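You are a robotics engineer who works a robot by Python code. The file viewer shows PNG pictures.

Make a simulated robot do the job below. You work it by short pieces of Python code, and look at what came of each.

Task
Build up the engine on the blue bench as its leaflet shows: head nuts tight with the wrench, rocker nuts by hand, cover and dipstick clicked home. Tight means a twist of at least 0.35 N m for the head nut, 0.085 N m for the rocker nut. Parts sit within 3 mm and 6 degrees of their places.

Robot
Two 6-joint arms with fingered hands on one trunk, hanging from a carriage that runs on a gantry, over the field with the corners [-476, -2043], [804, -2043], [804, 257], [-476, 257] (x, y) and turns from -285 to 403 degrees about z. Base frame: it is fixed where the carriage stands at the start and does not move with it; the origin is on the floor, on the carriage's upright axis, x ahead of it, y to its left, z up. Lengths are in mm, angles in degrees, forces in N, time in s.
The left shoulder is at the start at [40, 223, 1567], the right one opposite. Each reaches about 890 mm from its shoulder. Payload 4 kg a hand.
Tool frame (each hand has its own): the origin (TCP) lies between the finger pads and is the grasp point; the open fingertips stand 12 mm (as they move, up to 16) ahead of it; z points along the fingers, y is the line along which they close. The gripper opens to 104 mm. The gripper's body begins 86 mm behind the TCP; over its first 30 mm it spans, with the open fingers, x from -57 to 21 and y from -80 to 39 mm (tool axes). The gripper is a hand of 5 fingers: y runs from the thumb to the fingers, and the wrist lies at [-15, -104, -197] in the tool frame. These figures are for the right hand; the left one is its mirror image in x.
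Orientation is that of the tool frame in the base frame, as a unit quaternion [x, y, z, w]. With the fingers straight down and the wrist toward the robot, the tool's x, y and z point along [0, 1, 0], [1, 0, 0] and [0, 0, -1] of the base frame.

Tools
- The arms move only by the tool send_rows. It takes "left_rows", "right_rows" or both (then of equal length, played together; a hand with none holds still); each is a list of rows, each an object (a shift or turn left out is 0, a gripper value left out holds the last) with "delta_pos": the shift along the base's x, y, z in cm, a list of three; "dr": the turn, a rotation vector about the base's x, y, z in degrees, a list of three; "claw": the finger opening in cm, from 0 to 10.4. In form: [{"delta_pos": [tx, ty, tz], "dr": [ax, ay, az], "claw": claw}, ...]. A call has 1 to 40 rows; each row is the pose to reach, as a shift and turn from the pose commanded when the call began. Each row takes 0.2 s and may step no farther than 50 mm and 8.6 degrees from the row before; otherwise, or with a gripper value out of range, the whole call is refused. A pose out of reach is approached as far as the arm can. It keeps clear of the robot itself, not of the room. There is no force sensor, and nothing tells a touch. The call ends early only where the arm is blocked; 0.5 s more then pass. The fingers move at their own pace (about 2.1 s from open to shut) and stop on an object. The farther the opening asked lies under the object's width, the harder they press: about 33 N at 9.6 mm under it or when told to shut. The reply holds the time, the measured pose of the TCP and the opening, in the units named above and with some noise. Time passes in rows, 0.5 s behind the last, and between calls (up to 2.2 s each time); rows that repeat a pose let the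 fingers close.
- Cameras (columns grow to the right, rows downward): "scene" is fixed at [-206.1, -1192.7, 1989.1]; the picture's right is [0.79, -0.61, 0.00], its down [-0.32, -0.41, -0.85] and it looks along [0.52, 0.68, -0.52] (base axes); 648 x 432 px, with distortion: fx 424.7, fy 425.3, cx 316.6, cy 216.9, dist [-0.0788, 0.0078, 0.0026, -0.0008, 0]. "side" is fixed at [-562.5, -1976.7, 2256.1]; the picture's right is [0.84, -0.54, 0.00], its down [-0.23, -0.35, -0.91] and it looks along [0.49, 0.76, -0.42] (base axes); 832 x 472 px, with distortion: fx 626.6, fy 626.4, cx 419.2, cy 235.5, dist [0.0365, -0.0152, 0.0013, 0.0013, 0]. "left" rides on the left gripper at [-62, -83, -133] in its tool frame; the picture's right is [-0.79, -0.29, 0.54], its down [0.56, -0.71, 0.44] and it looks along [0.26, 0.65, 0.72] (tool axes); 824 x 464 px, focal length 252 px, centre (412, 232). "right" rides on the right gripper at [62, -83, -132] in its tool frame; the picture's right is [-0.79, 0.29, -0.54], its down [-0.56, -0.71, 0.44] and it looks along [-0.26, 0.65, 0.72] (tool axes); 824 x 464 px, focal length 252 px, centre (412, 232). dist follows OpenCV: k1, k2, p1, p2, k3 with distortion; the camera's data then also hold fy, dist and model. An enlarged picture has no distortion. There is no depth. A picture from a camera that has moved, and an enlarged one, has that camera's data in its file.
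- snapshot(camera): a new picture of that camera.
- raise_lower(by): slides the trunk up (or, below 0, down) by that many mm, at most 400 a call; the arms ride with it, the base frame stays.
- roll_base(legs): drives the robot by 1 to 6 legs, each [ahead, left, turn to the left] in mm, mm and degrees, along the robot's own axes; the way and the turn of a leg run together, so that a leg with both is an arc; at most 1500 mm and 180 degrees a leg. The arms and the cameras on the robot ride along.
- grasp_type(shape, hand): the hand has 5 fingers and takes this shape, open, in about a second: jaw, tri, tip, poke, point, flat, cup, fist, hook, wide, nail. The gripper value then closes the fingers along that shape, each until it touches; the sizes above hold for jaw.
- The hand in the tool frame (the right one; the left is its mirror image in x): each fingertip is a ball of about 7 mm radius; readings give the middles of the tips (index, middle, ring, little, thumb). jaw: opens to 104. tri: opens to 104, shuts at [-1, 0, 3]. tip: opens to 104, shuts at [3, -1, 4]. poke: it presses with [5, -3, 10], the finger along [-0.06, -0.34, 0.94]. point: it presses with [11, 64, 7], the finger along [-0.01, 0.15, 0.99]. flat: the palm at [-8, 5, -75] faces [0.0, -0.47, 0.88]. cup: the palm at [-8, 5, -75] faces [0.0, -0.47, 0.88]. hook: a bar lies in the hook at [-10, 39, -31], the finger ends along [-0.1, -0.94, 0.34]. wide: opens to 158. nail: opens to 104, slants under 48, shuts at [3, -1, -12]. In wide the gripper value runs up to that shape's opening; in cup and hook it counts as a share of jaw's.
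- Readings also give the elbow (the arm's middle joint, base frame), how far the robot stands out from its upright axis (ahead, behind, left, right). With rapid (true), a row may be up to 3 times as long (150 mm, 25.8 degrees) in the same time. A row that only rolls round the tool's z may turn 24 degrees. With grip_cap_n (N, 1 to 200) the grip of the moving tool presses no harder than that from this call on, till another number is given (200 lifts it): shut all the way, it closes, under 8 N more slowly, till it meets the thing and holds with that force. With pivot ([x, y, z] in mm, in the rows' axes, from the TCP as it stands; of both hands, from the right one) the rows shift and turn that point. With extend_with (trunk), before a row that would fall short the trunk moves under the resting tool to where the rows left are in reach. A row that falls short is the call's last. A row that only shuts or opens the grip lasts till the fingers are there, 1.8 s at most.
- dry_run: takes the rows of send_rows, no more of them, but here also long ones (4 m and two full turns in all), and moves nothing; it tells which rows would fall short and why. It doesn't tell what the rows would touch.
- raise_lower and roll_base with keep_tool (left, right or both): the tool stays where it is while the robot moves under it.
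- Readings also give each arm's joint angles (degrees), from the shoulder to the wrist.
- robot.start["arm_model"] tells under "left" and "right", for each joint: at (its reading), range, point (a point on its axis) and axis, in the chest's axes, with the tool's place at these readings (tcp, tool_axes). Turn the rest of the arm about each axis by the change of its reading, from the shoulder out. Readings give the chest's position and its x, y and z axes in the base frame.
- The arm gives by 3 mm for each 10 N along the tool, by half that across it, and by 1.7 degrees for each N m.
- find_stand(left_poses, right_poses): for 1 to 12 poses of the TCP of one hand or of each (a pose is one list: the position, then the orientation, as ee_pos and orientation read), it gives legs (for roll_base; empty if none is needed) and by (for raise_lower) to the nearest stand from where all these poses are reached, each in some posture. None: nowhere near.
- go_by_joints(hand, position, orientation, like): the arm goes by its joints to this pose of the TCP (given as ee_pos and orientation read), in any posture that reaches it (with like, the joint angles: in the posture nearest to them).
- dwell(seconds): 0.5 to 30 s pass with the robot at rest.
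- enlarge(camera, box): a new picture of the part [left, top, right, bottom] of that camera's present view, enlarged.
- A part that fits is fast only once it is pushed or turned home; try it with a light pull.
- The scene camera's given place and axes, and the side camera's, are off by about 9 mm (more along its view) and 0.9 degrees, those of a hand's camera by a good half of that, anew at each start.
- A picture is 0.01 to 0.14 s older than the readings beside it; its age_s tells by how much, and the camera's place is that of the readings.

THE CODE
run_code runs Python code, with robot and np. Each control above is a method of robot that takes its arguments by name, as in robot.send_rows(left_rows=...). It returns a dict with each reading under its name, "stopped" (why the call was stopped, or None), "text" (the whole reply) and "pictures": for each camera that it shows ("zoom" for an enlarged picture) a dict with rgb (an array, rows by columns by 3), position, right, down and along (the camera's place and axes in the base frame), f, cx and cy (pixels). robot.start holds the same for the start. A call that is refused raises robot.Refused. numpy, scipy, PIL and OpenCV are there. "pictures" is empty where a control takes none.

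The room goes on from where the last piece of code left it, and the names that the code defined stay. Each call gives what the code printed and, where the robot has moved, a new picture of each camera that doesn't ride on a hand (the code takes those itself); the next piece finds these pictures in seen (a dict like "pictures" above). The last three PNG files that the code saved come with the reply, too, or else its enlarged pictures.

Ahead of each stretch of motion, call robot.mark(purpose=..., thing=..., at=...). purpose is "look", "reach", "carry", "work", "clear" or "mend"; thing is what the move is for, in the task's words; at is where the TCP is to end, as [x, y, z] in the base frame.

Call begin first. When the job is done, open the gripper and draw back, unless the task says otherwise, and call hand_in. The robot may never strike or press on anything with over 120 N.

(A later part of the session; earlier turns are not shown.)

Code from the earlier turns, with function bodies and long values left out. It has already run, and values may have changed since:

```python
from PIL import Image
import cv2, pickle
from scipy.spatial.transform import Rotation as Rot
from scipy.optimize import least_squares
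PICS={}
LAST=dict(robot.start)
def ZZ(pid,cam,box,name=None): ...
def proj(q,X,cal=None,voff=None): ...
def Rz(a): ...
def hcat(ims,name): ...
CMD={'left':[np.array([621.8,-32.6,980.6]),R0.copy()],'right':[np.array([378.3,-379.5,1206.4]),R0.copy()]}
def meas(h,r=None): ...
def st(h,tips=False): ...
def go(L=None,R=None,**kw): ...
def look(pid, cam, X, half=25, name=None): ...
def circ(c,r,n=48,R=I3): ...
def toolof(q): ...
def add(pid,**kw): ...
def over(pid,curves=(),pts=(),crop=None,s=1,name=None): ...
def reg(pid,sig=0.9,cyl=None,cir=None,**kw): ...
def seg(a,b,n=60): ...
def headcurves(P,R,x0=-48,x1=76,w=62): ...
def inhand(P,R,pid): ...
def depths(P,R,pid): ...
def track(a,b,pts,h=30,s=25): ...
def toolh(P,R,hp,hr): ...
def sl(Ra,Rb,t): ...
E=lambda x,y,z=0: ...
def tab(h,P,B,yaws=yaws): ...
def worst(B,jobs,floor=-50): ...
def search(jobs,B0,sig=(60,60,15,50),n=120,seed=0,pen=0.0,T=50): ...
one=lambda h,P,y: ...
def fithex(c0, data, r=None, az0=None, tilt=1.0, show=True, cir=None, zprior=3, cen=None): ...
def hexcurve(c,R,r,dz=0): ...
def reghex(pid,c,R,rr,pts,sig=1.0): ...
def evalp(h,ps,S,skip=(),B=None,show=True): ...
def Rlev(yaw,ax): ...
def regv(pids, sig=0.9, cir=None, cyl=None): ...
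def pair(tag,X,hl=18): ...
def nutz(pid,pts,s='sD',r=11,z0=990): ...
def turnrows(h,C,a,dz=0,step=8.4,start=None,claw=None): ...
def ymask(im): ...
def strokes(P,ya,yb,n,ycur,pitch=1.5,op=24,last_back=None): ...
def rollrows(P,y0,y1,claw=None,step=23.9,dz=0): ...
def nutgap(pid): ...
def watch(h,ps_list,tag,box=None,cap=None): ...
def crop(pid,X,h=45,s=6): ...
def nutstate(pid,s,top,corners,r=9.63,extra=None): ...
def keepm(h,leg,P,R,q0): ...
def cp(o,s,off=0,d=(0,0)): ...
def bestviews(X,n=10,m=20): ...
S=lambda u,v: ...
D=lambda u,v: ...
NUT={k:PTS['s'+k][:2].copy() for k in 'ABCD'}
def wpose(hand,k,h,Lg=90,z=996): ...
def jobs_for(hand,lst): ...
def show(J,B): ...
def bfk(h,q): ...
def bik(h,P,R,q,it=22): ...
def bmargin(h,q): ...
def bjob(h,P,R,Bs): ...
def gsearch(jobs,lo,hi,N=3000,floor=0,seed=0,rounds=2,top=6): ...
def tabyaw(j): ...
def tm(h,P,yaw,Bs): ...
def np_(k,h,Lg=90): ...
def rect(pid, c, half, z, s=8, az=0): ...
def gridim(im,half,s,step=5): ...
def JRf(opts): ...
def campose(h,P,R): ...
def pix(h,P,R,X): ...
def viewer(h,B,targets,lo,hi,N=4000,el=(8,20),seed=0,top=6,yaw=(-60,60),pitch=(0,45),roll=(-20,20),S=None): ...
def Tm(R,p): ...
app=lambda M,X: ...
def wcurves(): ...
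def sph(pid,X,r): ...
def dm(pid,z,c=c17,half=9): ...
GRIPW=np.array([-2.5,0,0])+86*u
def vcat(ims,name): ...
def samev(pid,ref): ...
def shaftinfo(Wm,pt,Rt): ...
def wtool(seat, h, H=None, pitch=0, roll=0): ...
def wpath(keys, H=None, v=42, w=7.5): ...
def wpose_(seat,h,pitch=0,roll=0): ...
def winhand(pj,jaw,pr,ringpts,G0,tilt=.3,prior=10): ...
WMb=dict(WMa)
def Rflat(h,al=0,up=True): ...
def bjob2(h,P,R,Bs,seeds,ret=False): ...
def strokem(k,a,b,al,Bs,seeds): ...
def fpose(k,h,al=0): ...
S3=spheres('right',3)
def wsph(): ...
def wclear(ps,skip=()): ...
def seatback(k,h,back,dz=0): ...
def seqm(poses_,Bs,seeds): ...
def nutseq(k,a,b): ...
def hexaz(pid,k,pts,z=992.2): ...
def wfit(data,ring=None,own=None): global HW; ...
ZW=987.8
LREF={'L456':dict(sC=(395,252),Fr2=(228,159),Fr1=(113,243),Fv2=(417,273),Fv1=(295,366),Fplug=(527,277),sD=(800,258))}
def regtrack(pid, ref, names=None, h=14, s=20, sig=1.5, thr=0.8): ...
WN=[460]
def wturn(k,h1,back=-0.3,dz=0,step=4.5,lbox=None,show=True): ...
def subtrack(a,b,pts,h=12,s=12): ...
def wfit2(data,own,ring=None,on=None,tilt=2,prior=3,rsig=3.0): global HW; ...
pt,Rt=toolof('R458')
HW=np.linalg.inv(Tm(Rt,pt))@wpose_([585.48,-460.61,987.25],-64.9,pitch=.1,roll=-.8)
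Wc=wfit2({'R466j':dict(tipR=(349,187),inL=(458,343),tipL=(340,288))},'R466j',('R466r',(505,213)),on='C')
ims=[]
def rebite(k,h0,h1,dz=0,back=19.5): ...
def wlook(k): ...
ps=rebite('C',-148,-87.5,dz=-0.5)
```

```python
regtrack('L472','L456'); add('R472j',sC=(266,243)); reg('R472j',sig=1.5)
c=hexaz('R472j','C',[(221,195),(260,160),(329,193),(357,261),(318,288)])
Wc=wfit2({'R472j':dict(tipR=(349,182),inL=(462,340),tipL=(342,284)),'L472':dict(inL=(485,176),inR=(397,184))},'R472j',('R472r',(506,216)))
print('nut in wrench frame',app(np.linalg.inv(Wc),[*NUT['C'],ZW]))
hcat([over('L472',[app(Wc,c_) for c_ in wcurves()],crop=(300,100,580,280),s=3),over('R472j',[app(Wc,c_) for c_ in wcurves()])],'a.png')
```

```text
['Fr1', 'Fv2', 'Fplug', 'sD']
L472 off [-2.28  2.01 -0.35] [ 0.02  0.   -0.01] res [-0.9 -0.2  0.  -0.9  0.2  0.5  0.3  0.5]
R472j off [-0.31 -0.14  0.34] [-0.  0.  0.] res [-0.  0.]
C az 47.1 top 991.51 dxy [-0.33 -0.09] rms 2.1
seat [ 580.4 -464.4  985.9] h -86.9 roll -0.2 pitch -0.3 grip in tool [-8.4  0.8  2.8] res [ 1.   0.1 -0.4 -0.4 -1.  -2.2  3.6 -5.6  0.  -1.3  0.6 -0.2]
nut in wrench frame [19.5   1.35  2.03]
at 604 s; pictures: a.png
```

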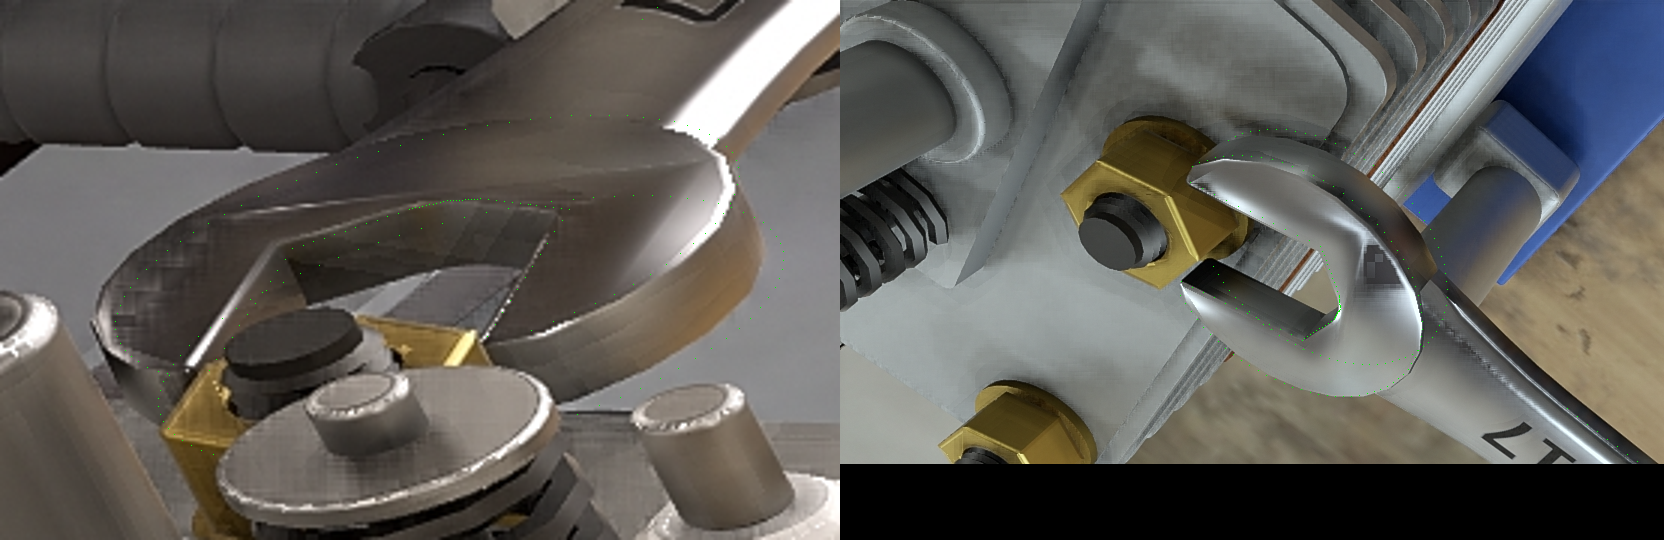

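```python
def bite(k,h,h1,step=5.5,dz=-0.2,back=0.3):
    ps=[(*wtool(seatback(k,h,b,dz),h),None) for b in (18.5,13,6.5,back)]
    n=int(np.ceil(abs(h1-h)/step))
    return ps+[(*wtool(seatback(k,x,back-.4,dz),x),None) for x in np.linspace(h,h1,n+1)[1:]]
def wrep(k,h1):
    p,R=meas('right'); e=p-CMD['right'][0]; er=np.degrees(Rot.from_matrix(R@CMD['right'][1].T).as_rotvec())
    print('t',LAST['t'],'h',h1,'err radial/lag/up',(Rz(h1).T@e).round(1),'rot',er.round(2),'tips',np.array(LAST['right_fingertips'])[[0,1,4]].tolist())
    WN[0]+=1; i=WN[0]; ZZ('R%dj'%i,'right',[225,140,375,250]); ZZ('R%dr'%i,'right',[420,310,570,420]); ZZ('R%dt'%i,'right',[320,205,470,315]); look('L%d'%i,'left',(*NUT[k],992),half=20)
    vcat([np.hstack([PICS['R%dj'%i]['rgb'],PICS['R%dr'%i]['rgb']]),np.hstack([PICS['R%dt'%i]['rgb'],PICS['L%d'%i]['rgb']])],'a.png')
    print('pics',i,'finger shift',track(PICS['R471t']['rgb'],PICS['R%dt'%i]['rgb'],[(485,155),(580,40),(478,340),(290,172)],h=20,s=22)); return i
go(None,bite('C',-87.6,-104)); wrep('C',-104)
```

```text
right t 606.2 pos [ 555.2 -523.7  990.5] yaw -0.0 err [-1.38  0.8   0.76] [-0.49  0.    0.17] gap 3.1 q [-9, 29, 0, 72, 70, -87, 52]
t 606.2 h -104 err radial/lag/up [-0.4 -1.5  0.8] rot [-0.49  0.    0.17] tips [[6.1, 5.6, 1.8], [-10.4, 6.6, 3.2], [-1.0, -4.8, 1.4]]
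pics 473 finger shift [(-2, 8, 0.97), (-2, 7, 0.77), (5, -8, 0.94), (3, 1, 0.85)]
at 606 s; pictures: scene, side, a.png
```

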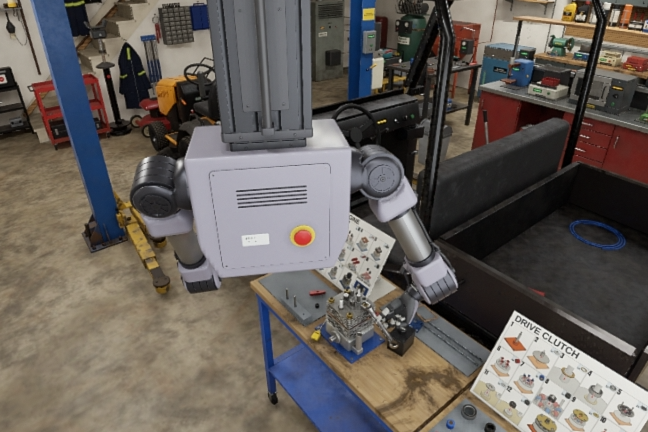

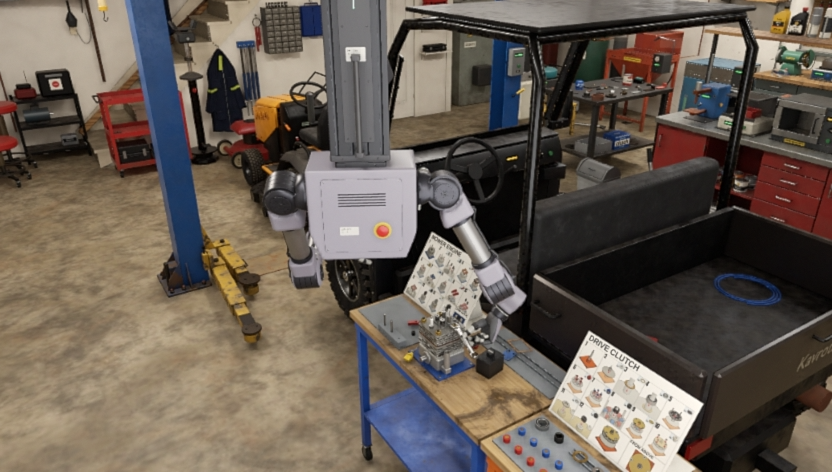

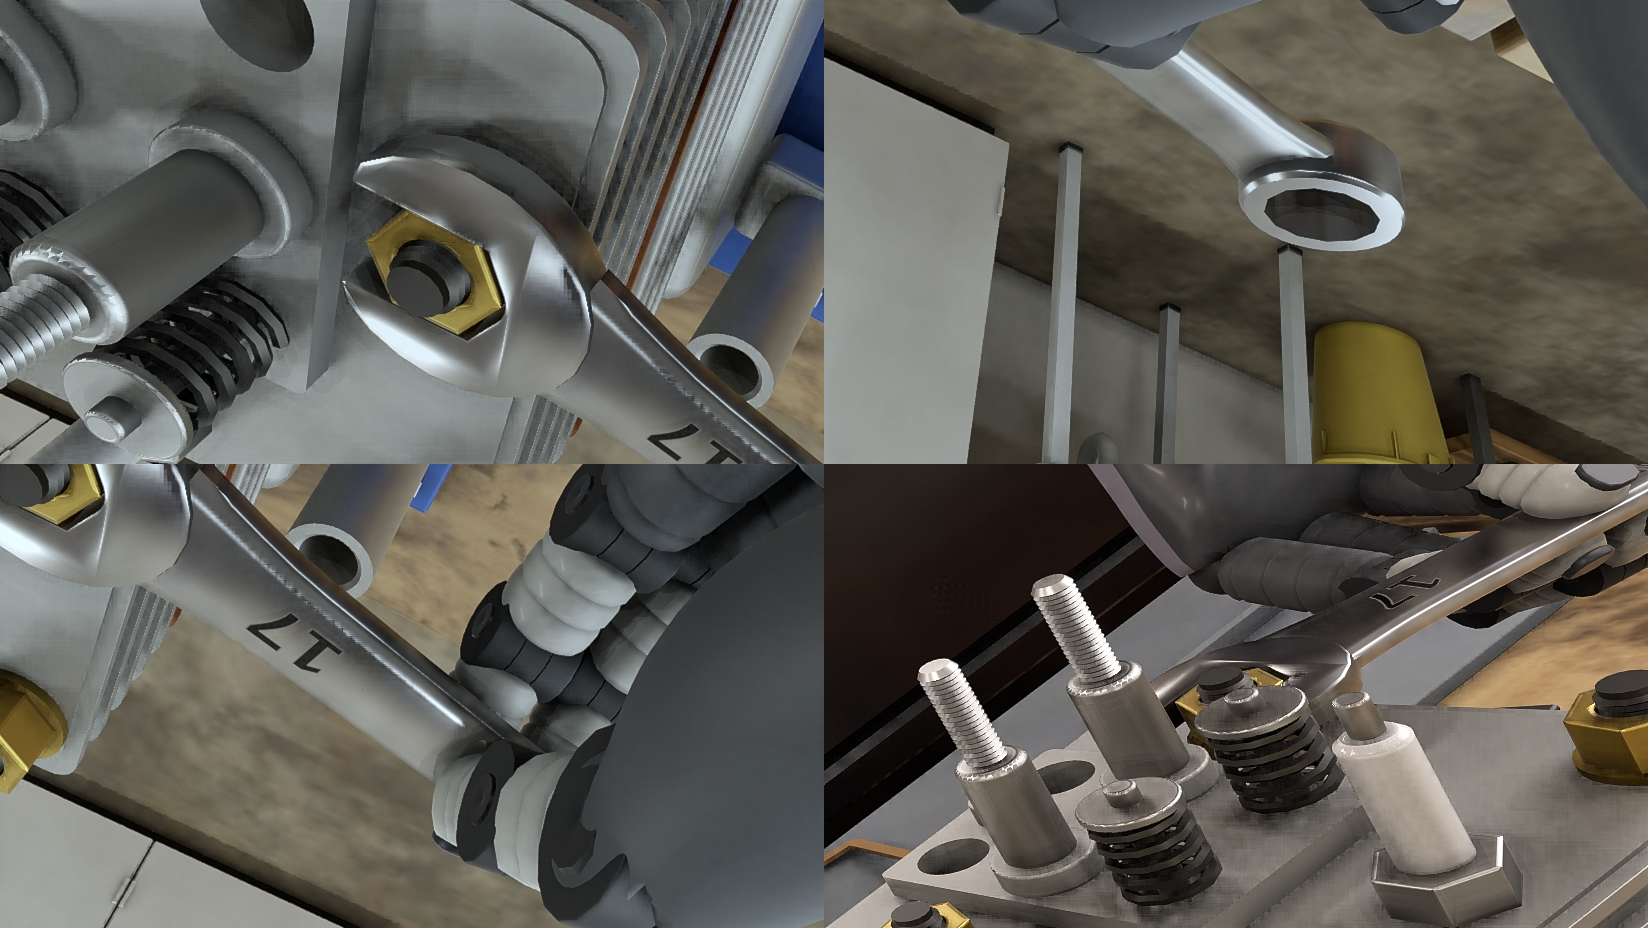

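```python
def arc(k,h0,h1,step=6,back=-0.3,dz=-0.3):
    n=int(np.ceil(abs(h1-h0)/step)); return [(*wtool(seatback(k,x,back,dz),x),None) for x in np.linspace(h0,h1,n+1)[1:]]
go(None,arc('C',-104,-119,step=7.5)); wrep('C',-119)
```

```text
right t 607.1 pos [ 537.2 -518.1  990.1] yaw -15.3 err [ 0.25 -0.72  0.46] [-0.5   0.07 -0.03] gap 1.8 q [-19, 30, 0, 82, 77, -74, 65]
t 607.1 h -119 err radial/lag/up [0.5 0.6 0.5] rot [-0.5   0.07 -0.03] tips [[6.1, 5.6, 1.8], [-10.4, 6.6, 3.2], [-1.2, -5.2, 1.9]]
pics 474 finger shift [(-2, 8, 0.97), (-2, 8, 0.84), (5, -8, 0.96), (1, 4, 0.8)]
at 607 s; pictures: scene, side, a.png
```

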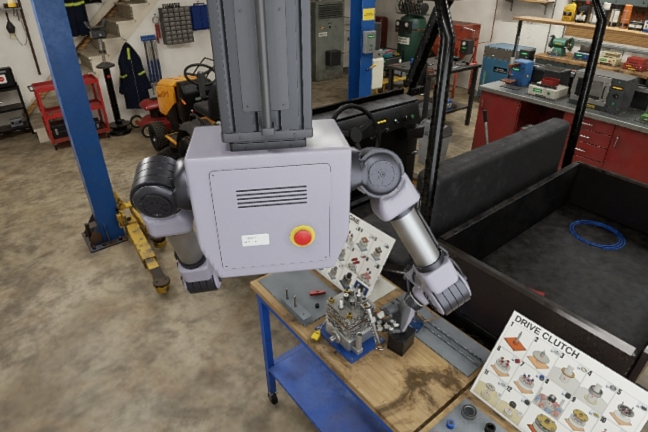

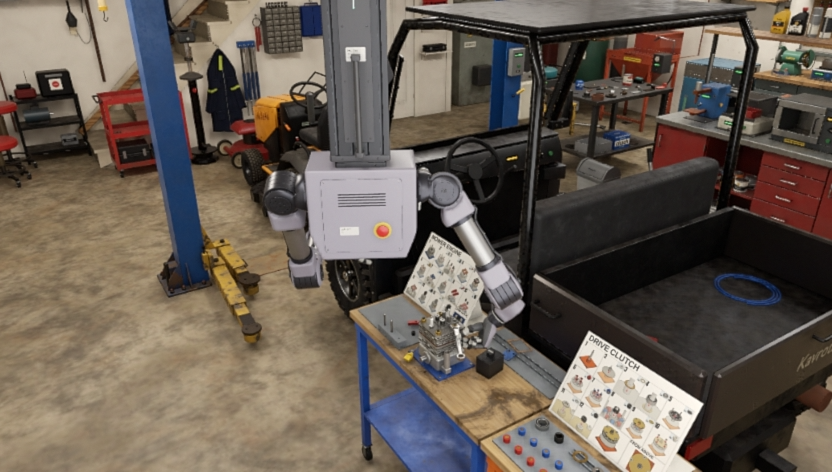

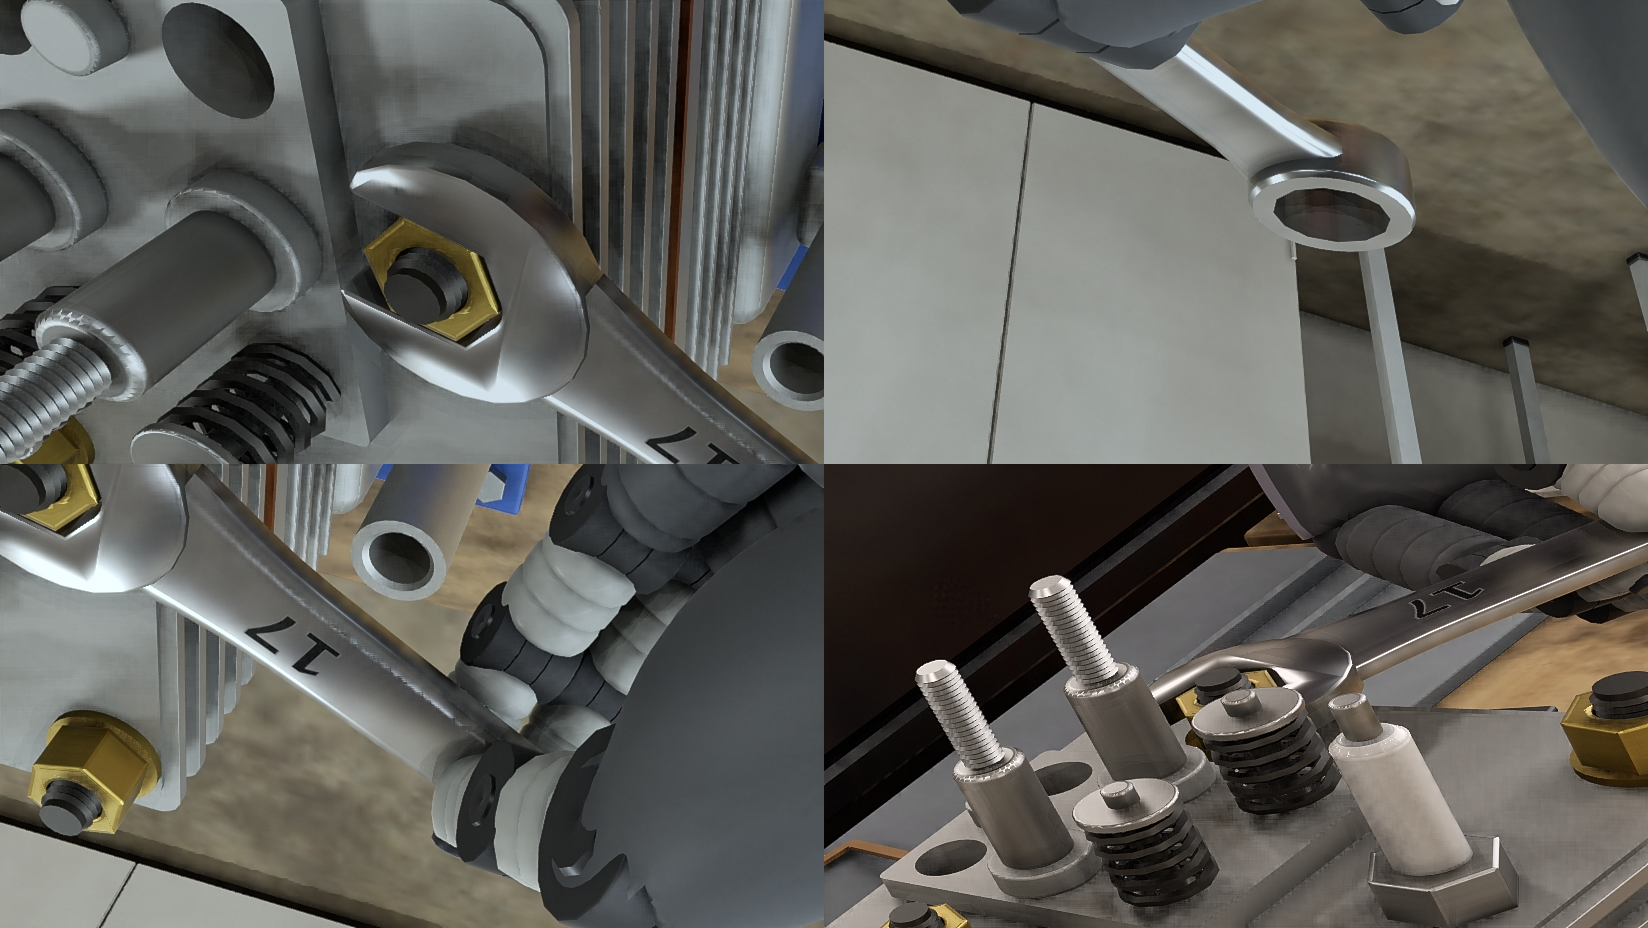

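```python
go(None,arc('C',-119,-134,step=7.5)); wrep('C',-134)
```

```text
right t 608.0 pos [ 519.8 -505.   988.9] yaw -30.2 err [ 0.02  0.61 -0.74] [-0.4   0.22 -0.18] gap 1.7 q [-27, 29, 0, 89, 79, -60, 76]
t 608.0 h -134 err radial/lag/up [-0.5 -0.4 -0.7] rot [-0.4   0.22 -0.18] tips [[6.1, 5.6, 1.8], [-10.4, 6.6, 3.2], [-1.2, -5.2, 1.9]]
pics 475 finger shift [(-2, 9, 0.98), (-1, 6, 0.9), (5, -5, 0.98), (1, 6, 0.92)]
at 608 s; pictures: scene, side, a.png
```

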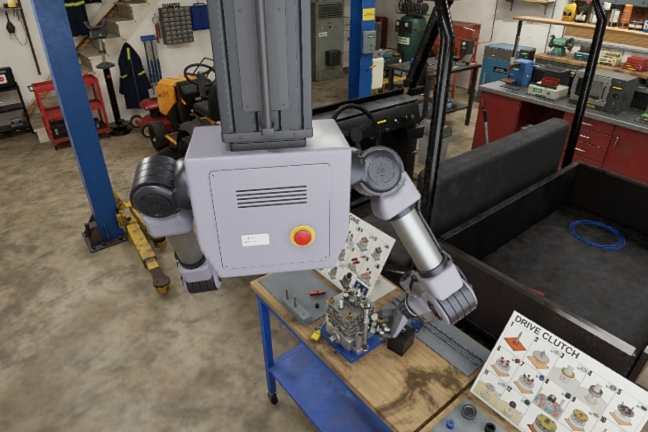

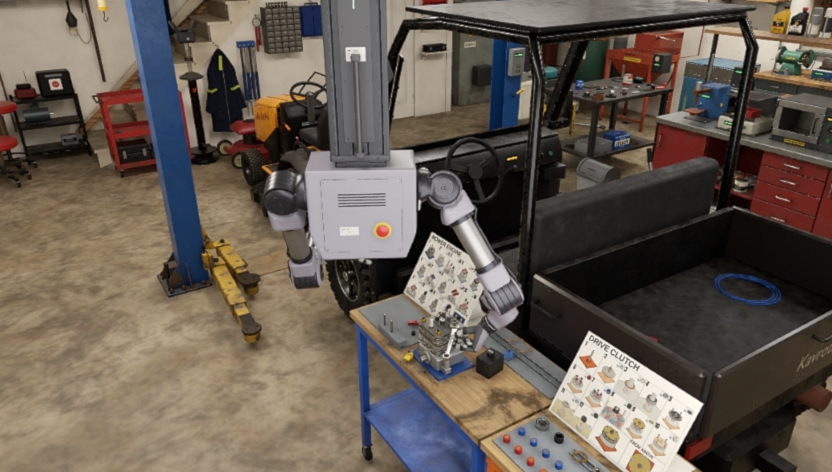

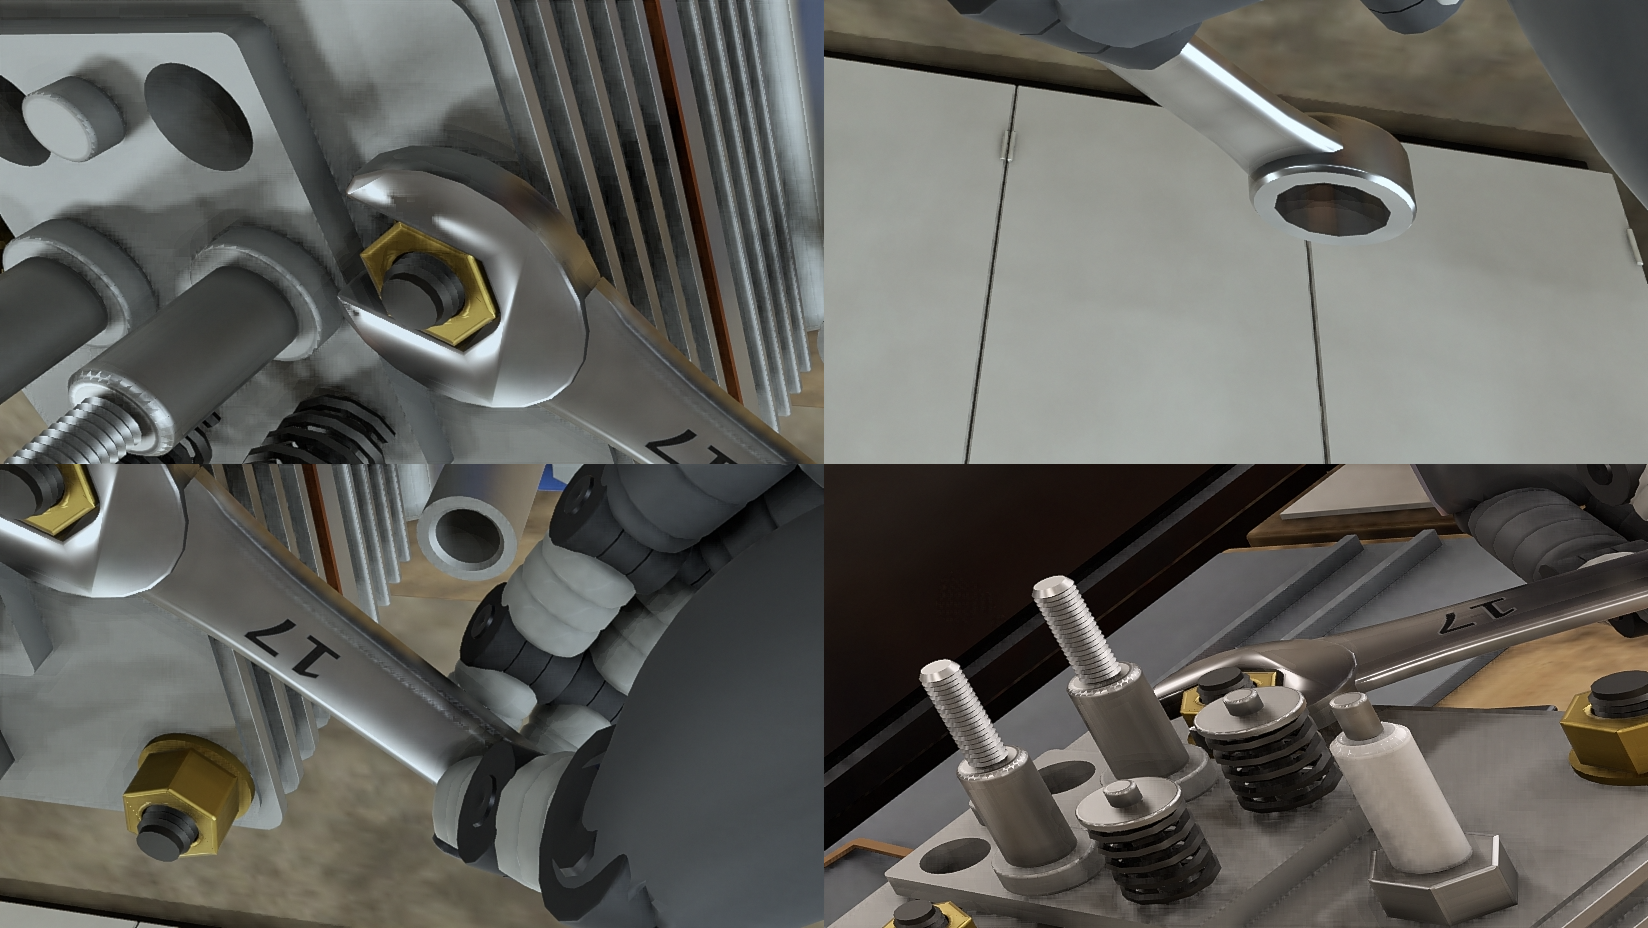

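```python
def zc(pid,u,v,h=80,s=5): return Image.fromarray(PICS[pid]['rgb']).crop((u-h+15,v-h,u+h+15,v+h)).resize((2*h*s//2*1,2*h*s//2*1),Image.BICUBIC) if False else Image.fromarray(PICS[pid]['rgb']).crop((u-60,v-90,u+105,v+75)).resize((540,540),Image.BICUBIC)
def studc(pid,u,v):
    I=PICS[pid]['rgb'].astype(float); g=cv2.GaussianBlur(I.mean(2),(0,0),.8); m=np.zeros((g.shape[0]+2,g.shape[1]+2),np.uint8)
    cv2.floodFill(g.astype(np.float32),m,(u,v),0,4,4,flags=4|cv2.FLOODFILL_MASK_ONLY|cv2.FLOODFILL_FIXED_RANGE); ys,xs=np.nonzero(m[1:-1,1:-1]); return round(xs.mean(),1),round(ys.mean(),1),len(xs)
L_=[('R459',408,275),('R461j',412,283),('R466j',407,291),('R471j',411,288),('R473j',412,285),('R475j',405,298)]
for p,u,v in L_: print(p,studc(p,u,v))
vcat([np.hstack([np.array(zc(*x)) for x in L_[:3]]),np.hstack([np.array(zc(*x)) for x in L_[3:]])],'a.png')
look('L476','left',(545,-420,995),half=45,name='b.png')
print(dict(zip(['sD','sB','sA','sC','r2','r1','v1','v2','plug'],subtrack('L453','L476',[(760,160),(52,388),(385,452),(357,150),(191,60),(78,145),(259,265),(380,173),(488,178)],h=14))))
```

```text
R459 (np.float64(409.2), np.float64(281.2), 1853)
R461j (np.float64(413.1), np.float64(289.2), 1831)
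R466j (np.float64(405.5), np.float64(288.0), 310)
R471j (np.float64(409.1), np.float64(284.7), 261)
R473j (np.float64(416.3), np.float64(294.5), 1735)
R475j (np.float64(404.2), np.float64(295.8), 354)
{'sD': (-5.49, 1.97, 0.98), 'sB': (-4.08, 1.03, 0.99), 'sA': (-4.14, 1.13, 0.97), 'sC': (12.0, -12.0, 0.57), 'r2': (-5.46, 1.94, 0.97), 'r1': (-5.67, 1.95, 0.97), 'v1': (-5.98, 1.79, 0.98), 'v2': (-6.23, 1.95, 0.96), 'plug': (-7.05, 2.1, 0.83)}
at 608 s; pictures: a.png, b.png
```

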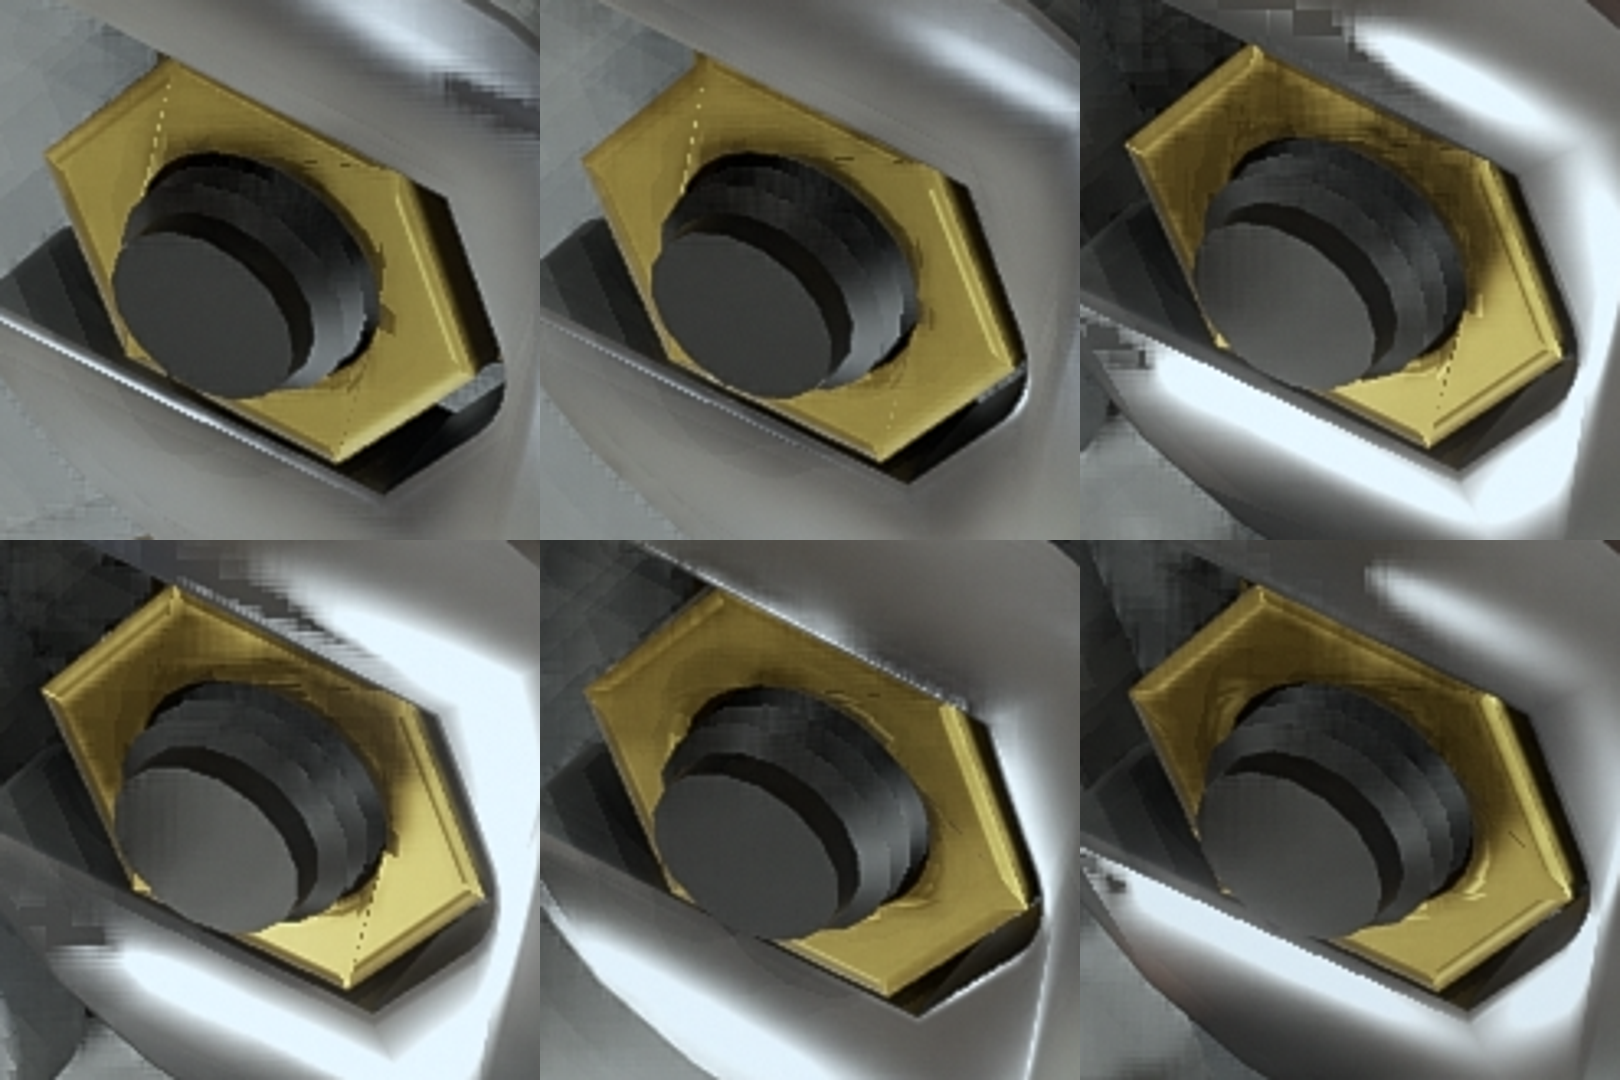

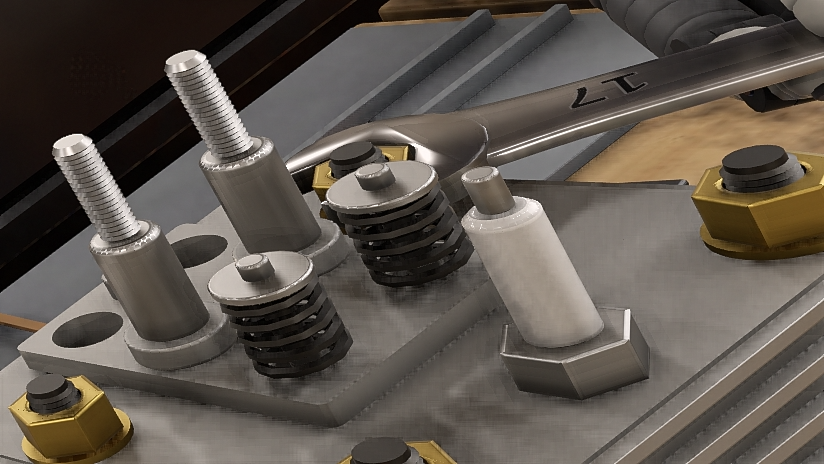

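```python
import inspect
go(None,arc('C',-134,-148)); wrep('C',-148)
```

```text
right t 609.0 pos [ 506.8 -492.7  990.3] yaw -43.2 err [-0.21 -1.74  0.66] [-0.09  0.4   0.18] gap 1.7 q [-33, 25, 0, 95, 75, -49, 87]
t 609.0 h -148 err radial/lag/up [1.1 1.4 0.7] rot [-0.09  0.4   0.18] tips [[6.1, 5.6, 1.8], [-10.4, 6.6, 3.2], [0.0, -4.9, 1.5]]
pics 476 finger shift [(-2, 8, 0.99), (-2, 7, 0.85), (3, -9, 0.99), (0, 4, 0.98)]
at 609 s; pictures: scene, side, a.png
```

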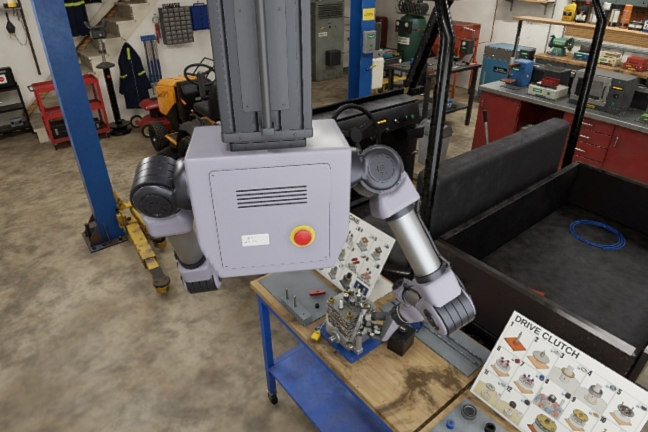

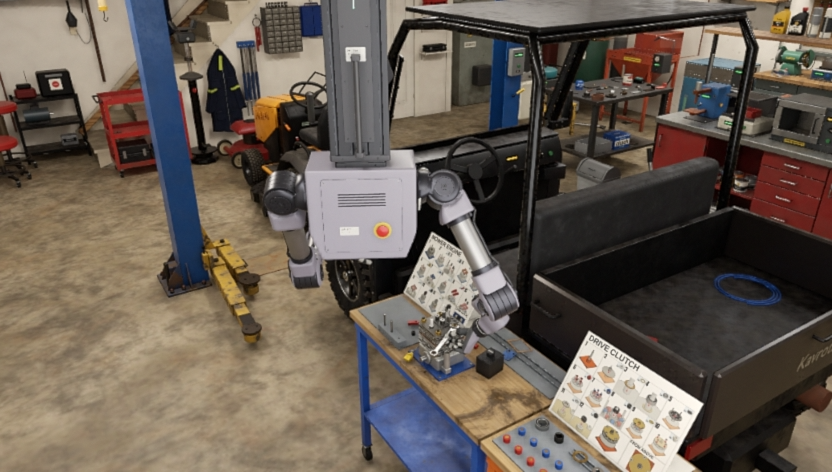

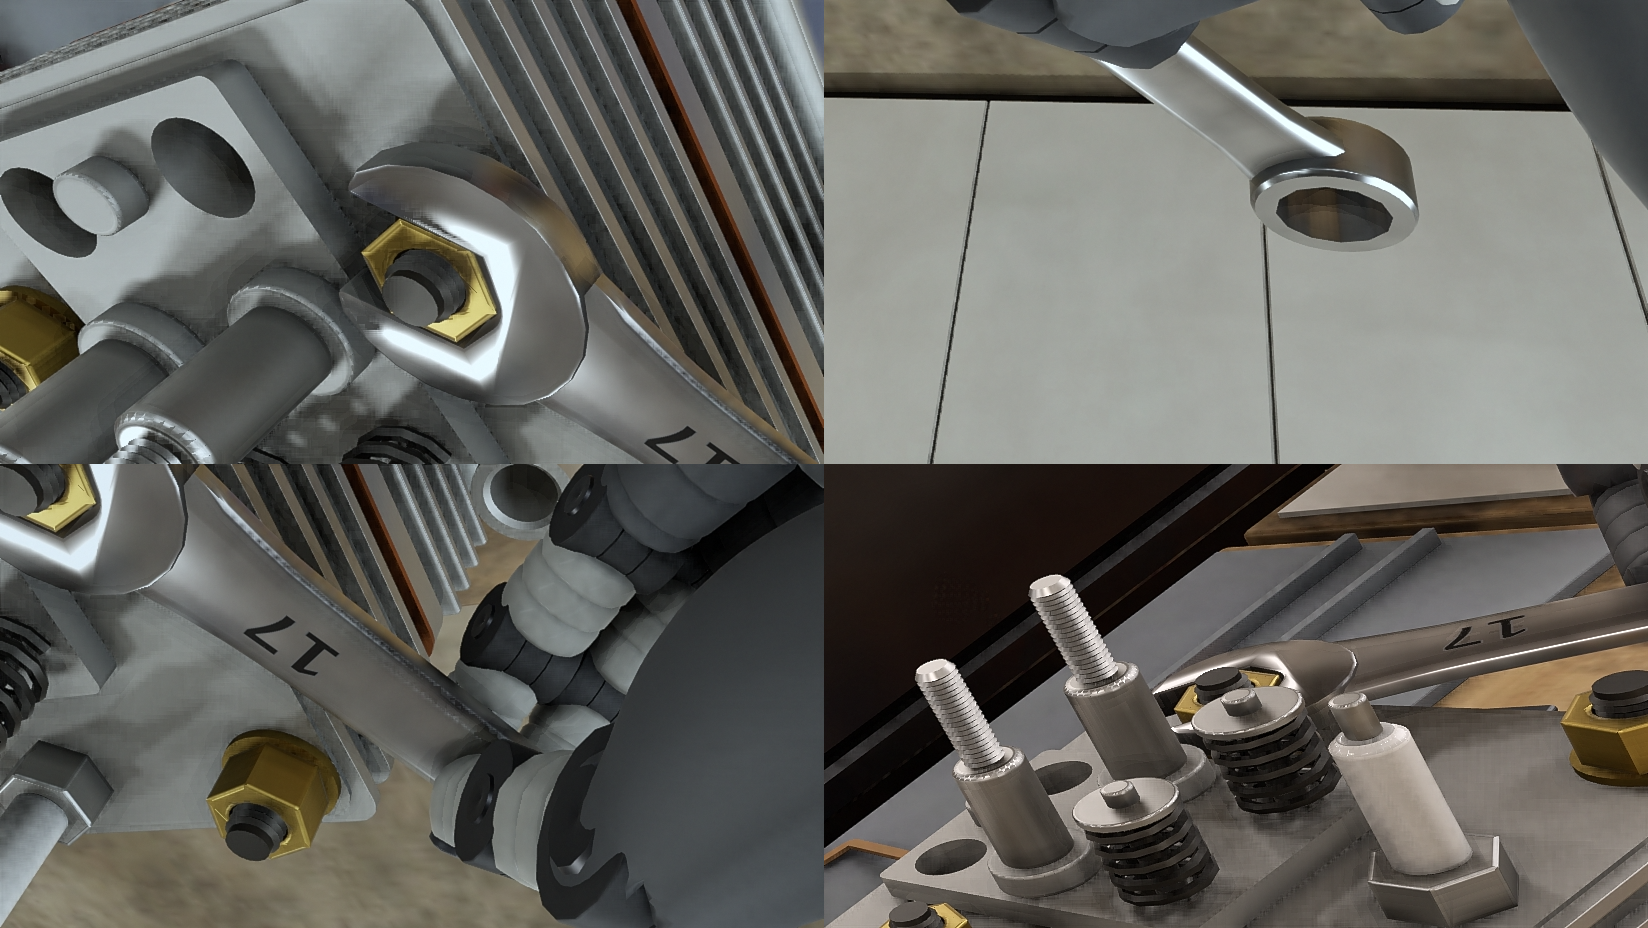

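```python
for i in range(470,477):
    if 'R%dt'%i in PICS:
        print(i, track(PICS['R471t']['rgb'],PICS['R%dt'%i]['rgb'],[(485,155),(580,40),(478,340),(290,172)],h=20,s=22), track(PICS['R471r']['rgb'],PICS['R%dr'%i]['rgb'],[(506,216)],h=50,s=40), track(PICS['R471j']['rgb'],PICS['R%dj'%i]['rgb'],[(490,330),(680,440)],h=25,s=40))
vcat([np.hstack([PICS['R474j']['rgb'],PICS['R475j']['rgb']]),np.hstack([PICS['R476j']['rgb'],PICS['R475t']['rgb']])],'a.png')
```

```text
471 [(0, 0, 1.0), (0, 0, 1.0), (0, 0, 1.0), (0, 0, 1.0)] [(0, 0, 1.0)] [(0, 0, 1.0), (0, 0, 1.0)]
473 [(-2, 8, 0.97), (-2, 7, 0.77), (5, -8, 0.94), (3, 1, 0.85)] [(-8, -1, 0.6)] [(2, -1, 0.59), (3, 0, 0.77)]
474 [(-2, 8, 0.97), (-2, 8, 0.84), (5, -8, 0.96), (1, 4, 0.8)] [(3, -1, 0.67)] [(-24, -23, 0.57), (-3, 0, 0.27)]
475 [(-2, 9, 0.98), (-1, 6, 0.9), (5, -5, 0.98), (1, 6, 0.92)] [(5, -6, 0.93)] [(-4, 9, 0.8), (15, 0, 0.25)]
476 [(-2, 8, 0.99), (-2, 7, 0.85), (3, -9, 0.99), (0, 4, 0.98)] [(6, -2, 0.98)] [(-1, 6, 0.98), (-4, 0, 0.42)]
at 609 s; pictures: a.png
```

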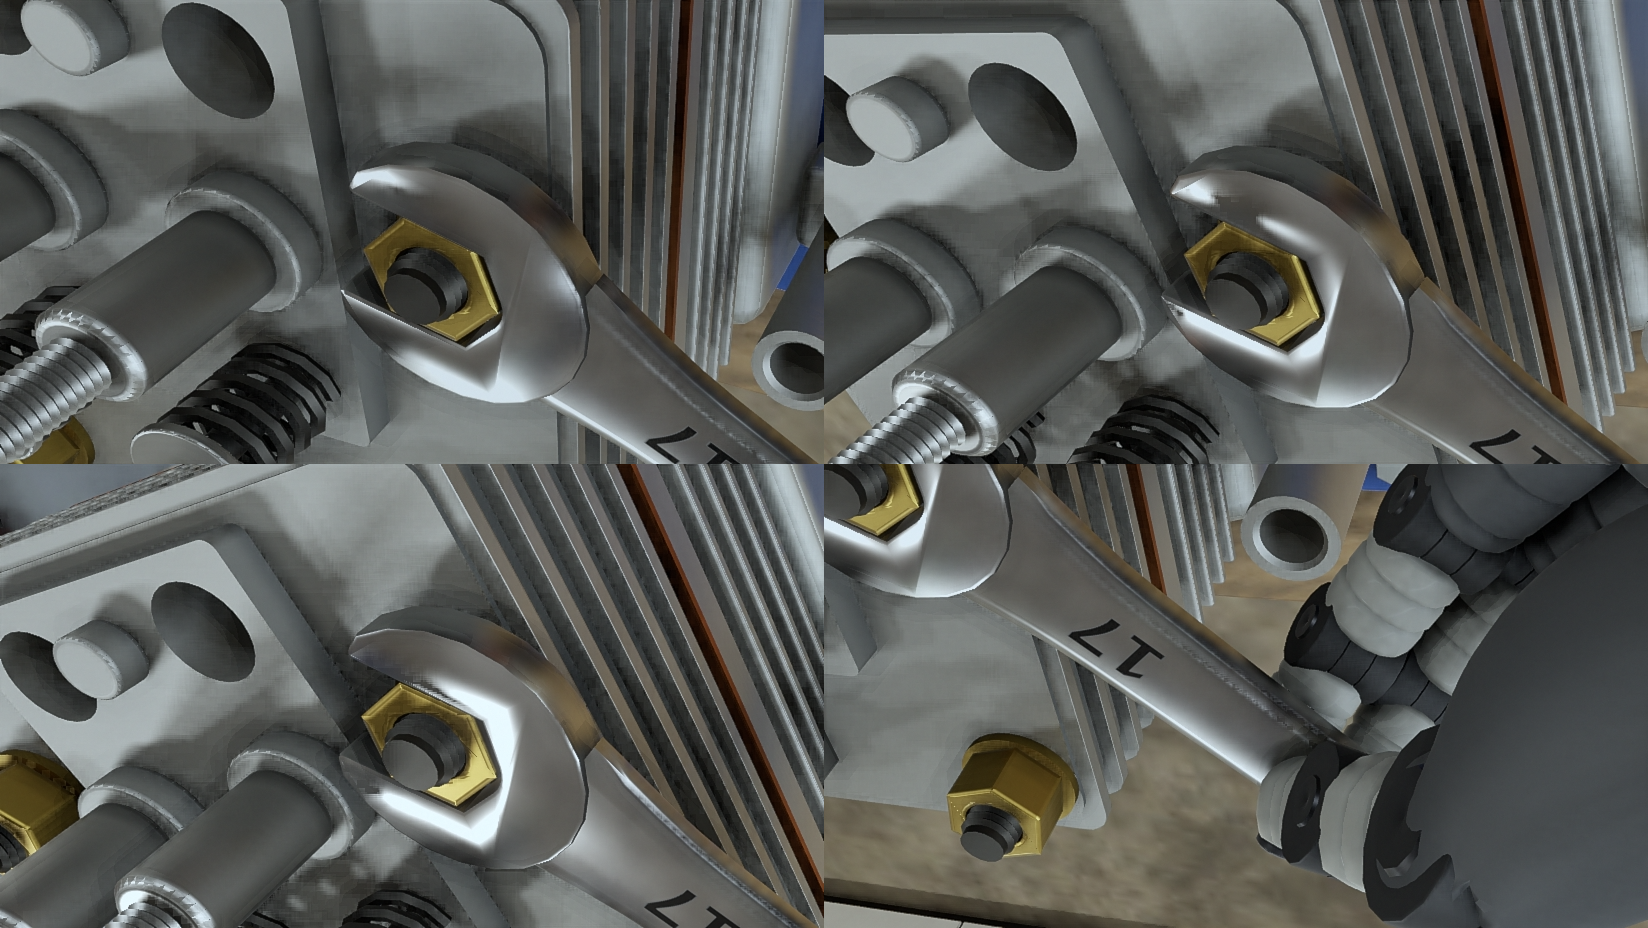

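```python
go(None,rebite('C',-148,-88,dz=-0.3)); i=wlook('C')
```

```text
right t 611.9 pos [ 583.  -545.2  990.4] yaw 18.5 err [-1.51 -0.44  0.76] [-0.06  0.08  0.22] gap 1.7 q [1, 28, 0, 60, 60, -97, 36]
pics 477
at 612 s; pictures: scene, side, a.png
```

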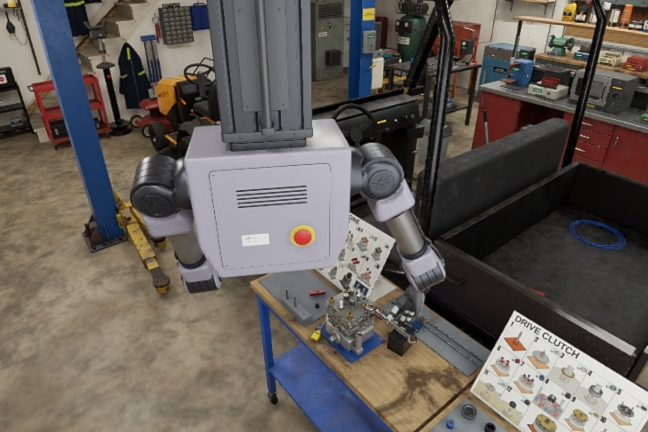

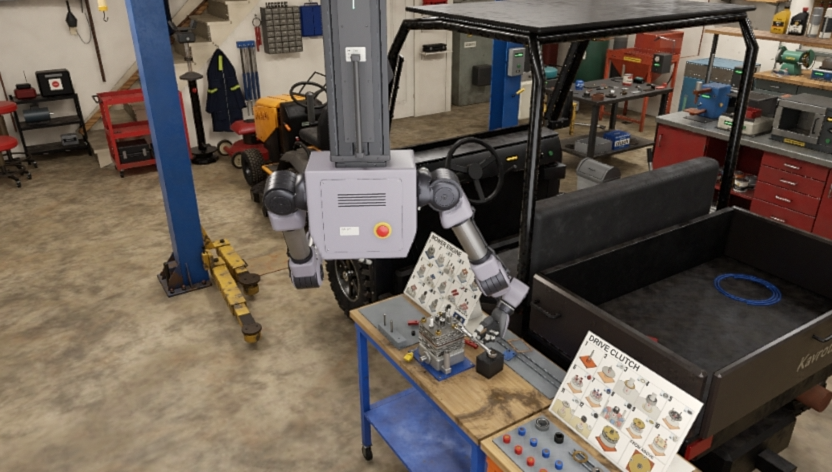

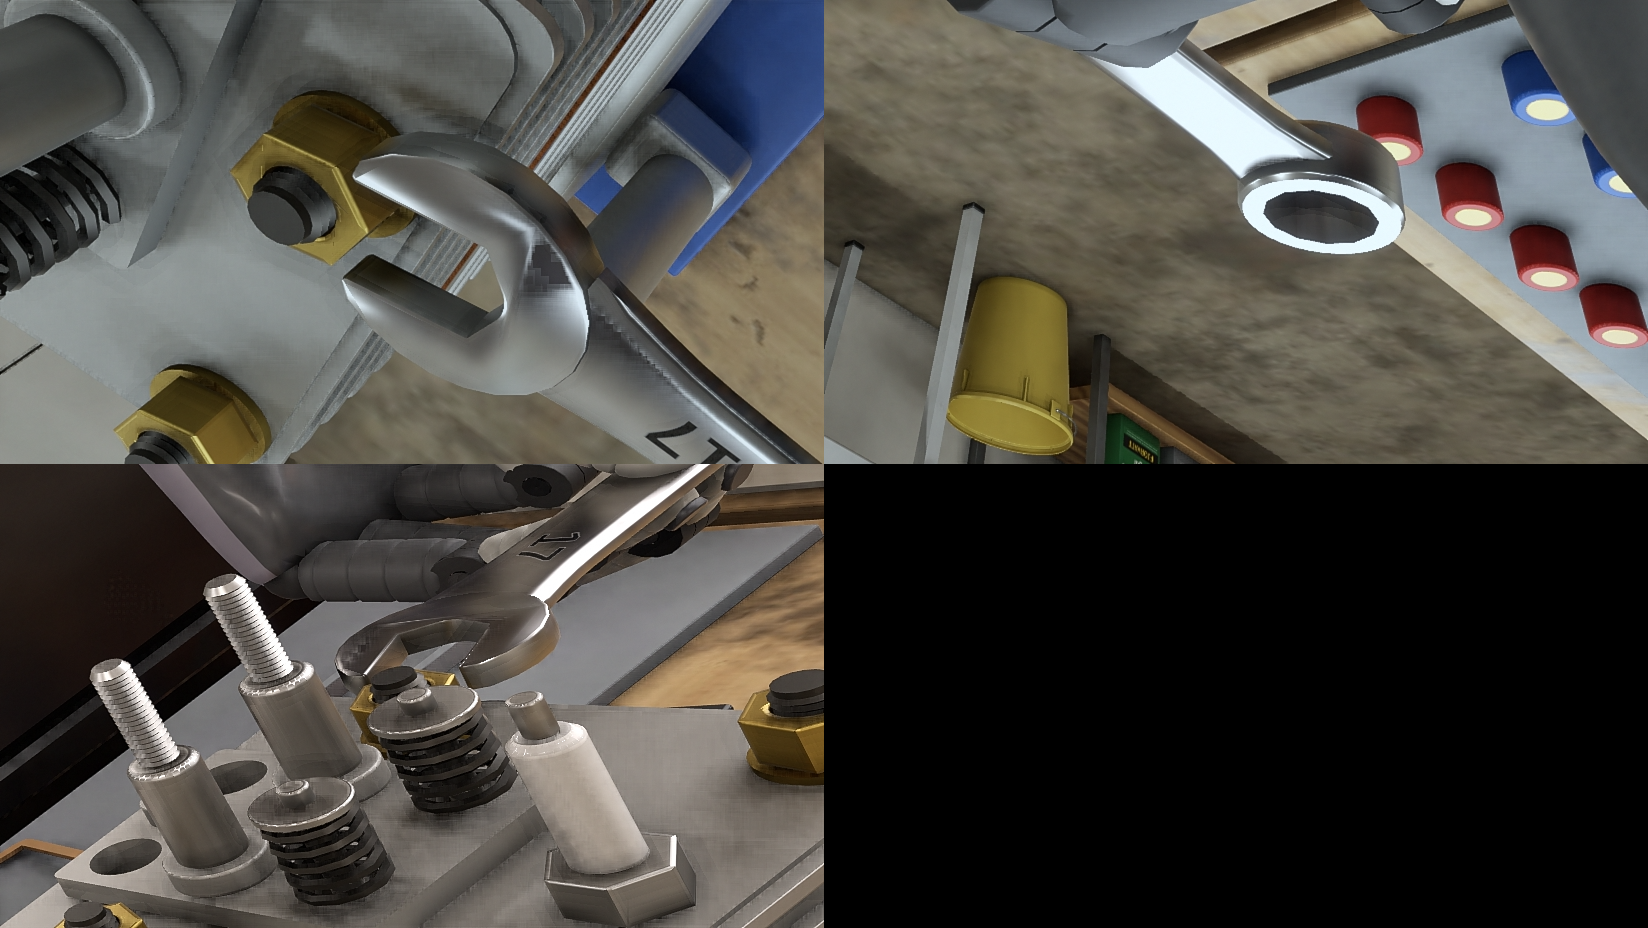

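```python
regtrack('L477','L456'); add('R477j',sC=(276,219)); reg('R477j',sig=1.2)
hexaz('R477j','C',[(231,171),(267,134),(333,263)])
HW0=HW.copy(); C0=[x.copy() for x in CMD['right']]
Wm=wfit2({'R477j':dict(tipR=(353,175),tipL=(342,278),inL=(464,336))},'R477j',('R477r',(498,217)))
print(seatback('C',-88,19.5))
over('R477j',wcurves(Wm),name='a.png',s=2)
hcat([PICS['R472j']['rgb'],PICS['R477j']['rgb']],'b.png')
```

```text
['Fr1', 'Fv2', 'sD']
L477 off [-2.71  2.21 -0.21] [ 0.01  0.02 -0.01] res [-1.3  0.5  0.3 -1.   0.4  0.4]
R477j off [-0.37 -0.08  0.41] [0.   0.01 0.  ] res [-0.   0.1]
C az 48.9 top 991.32 dxy [-0.1  -0.03] rms 1.3
seat [ 579.5 -465.7  988.8] h -88.9 roll 0.5 pitch 0.2 grip in tool [-8.5  0.7  2.9] res [ 0.6  1.1 -0.3 -1.5 -0.5  0.1  0.5 -0.1]
[ 578.76 -464.93  987.8 ]
Traceback (most recent call last):
  File "code342", line 6, in <module>
    over('R477j',wcurves(Wm),name='a.png',s=2)
                 ~~~~~~~^^^^
TypeError: wcurves() takes 0 positional arguments but 1 was given
at 612 s; pictures: none, as the robot has not moved
```

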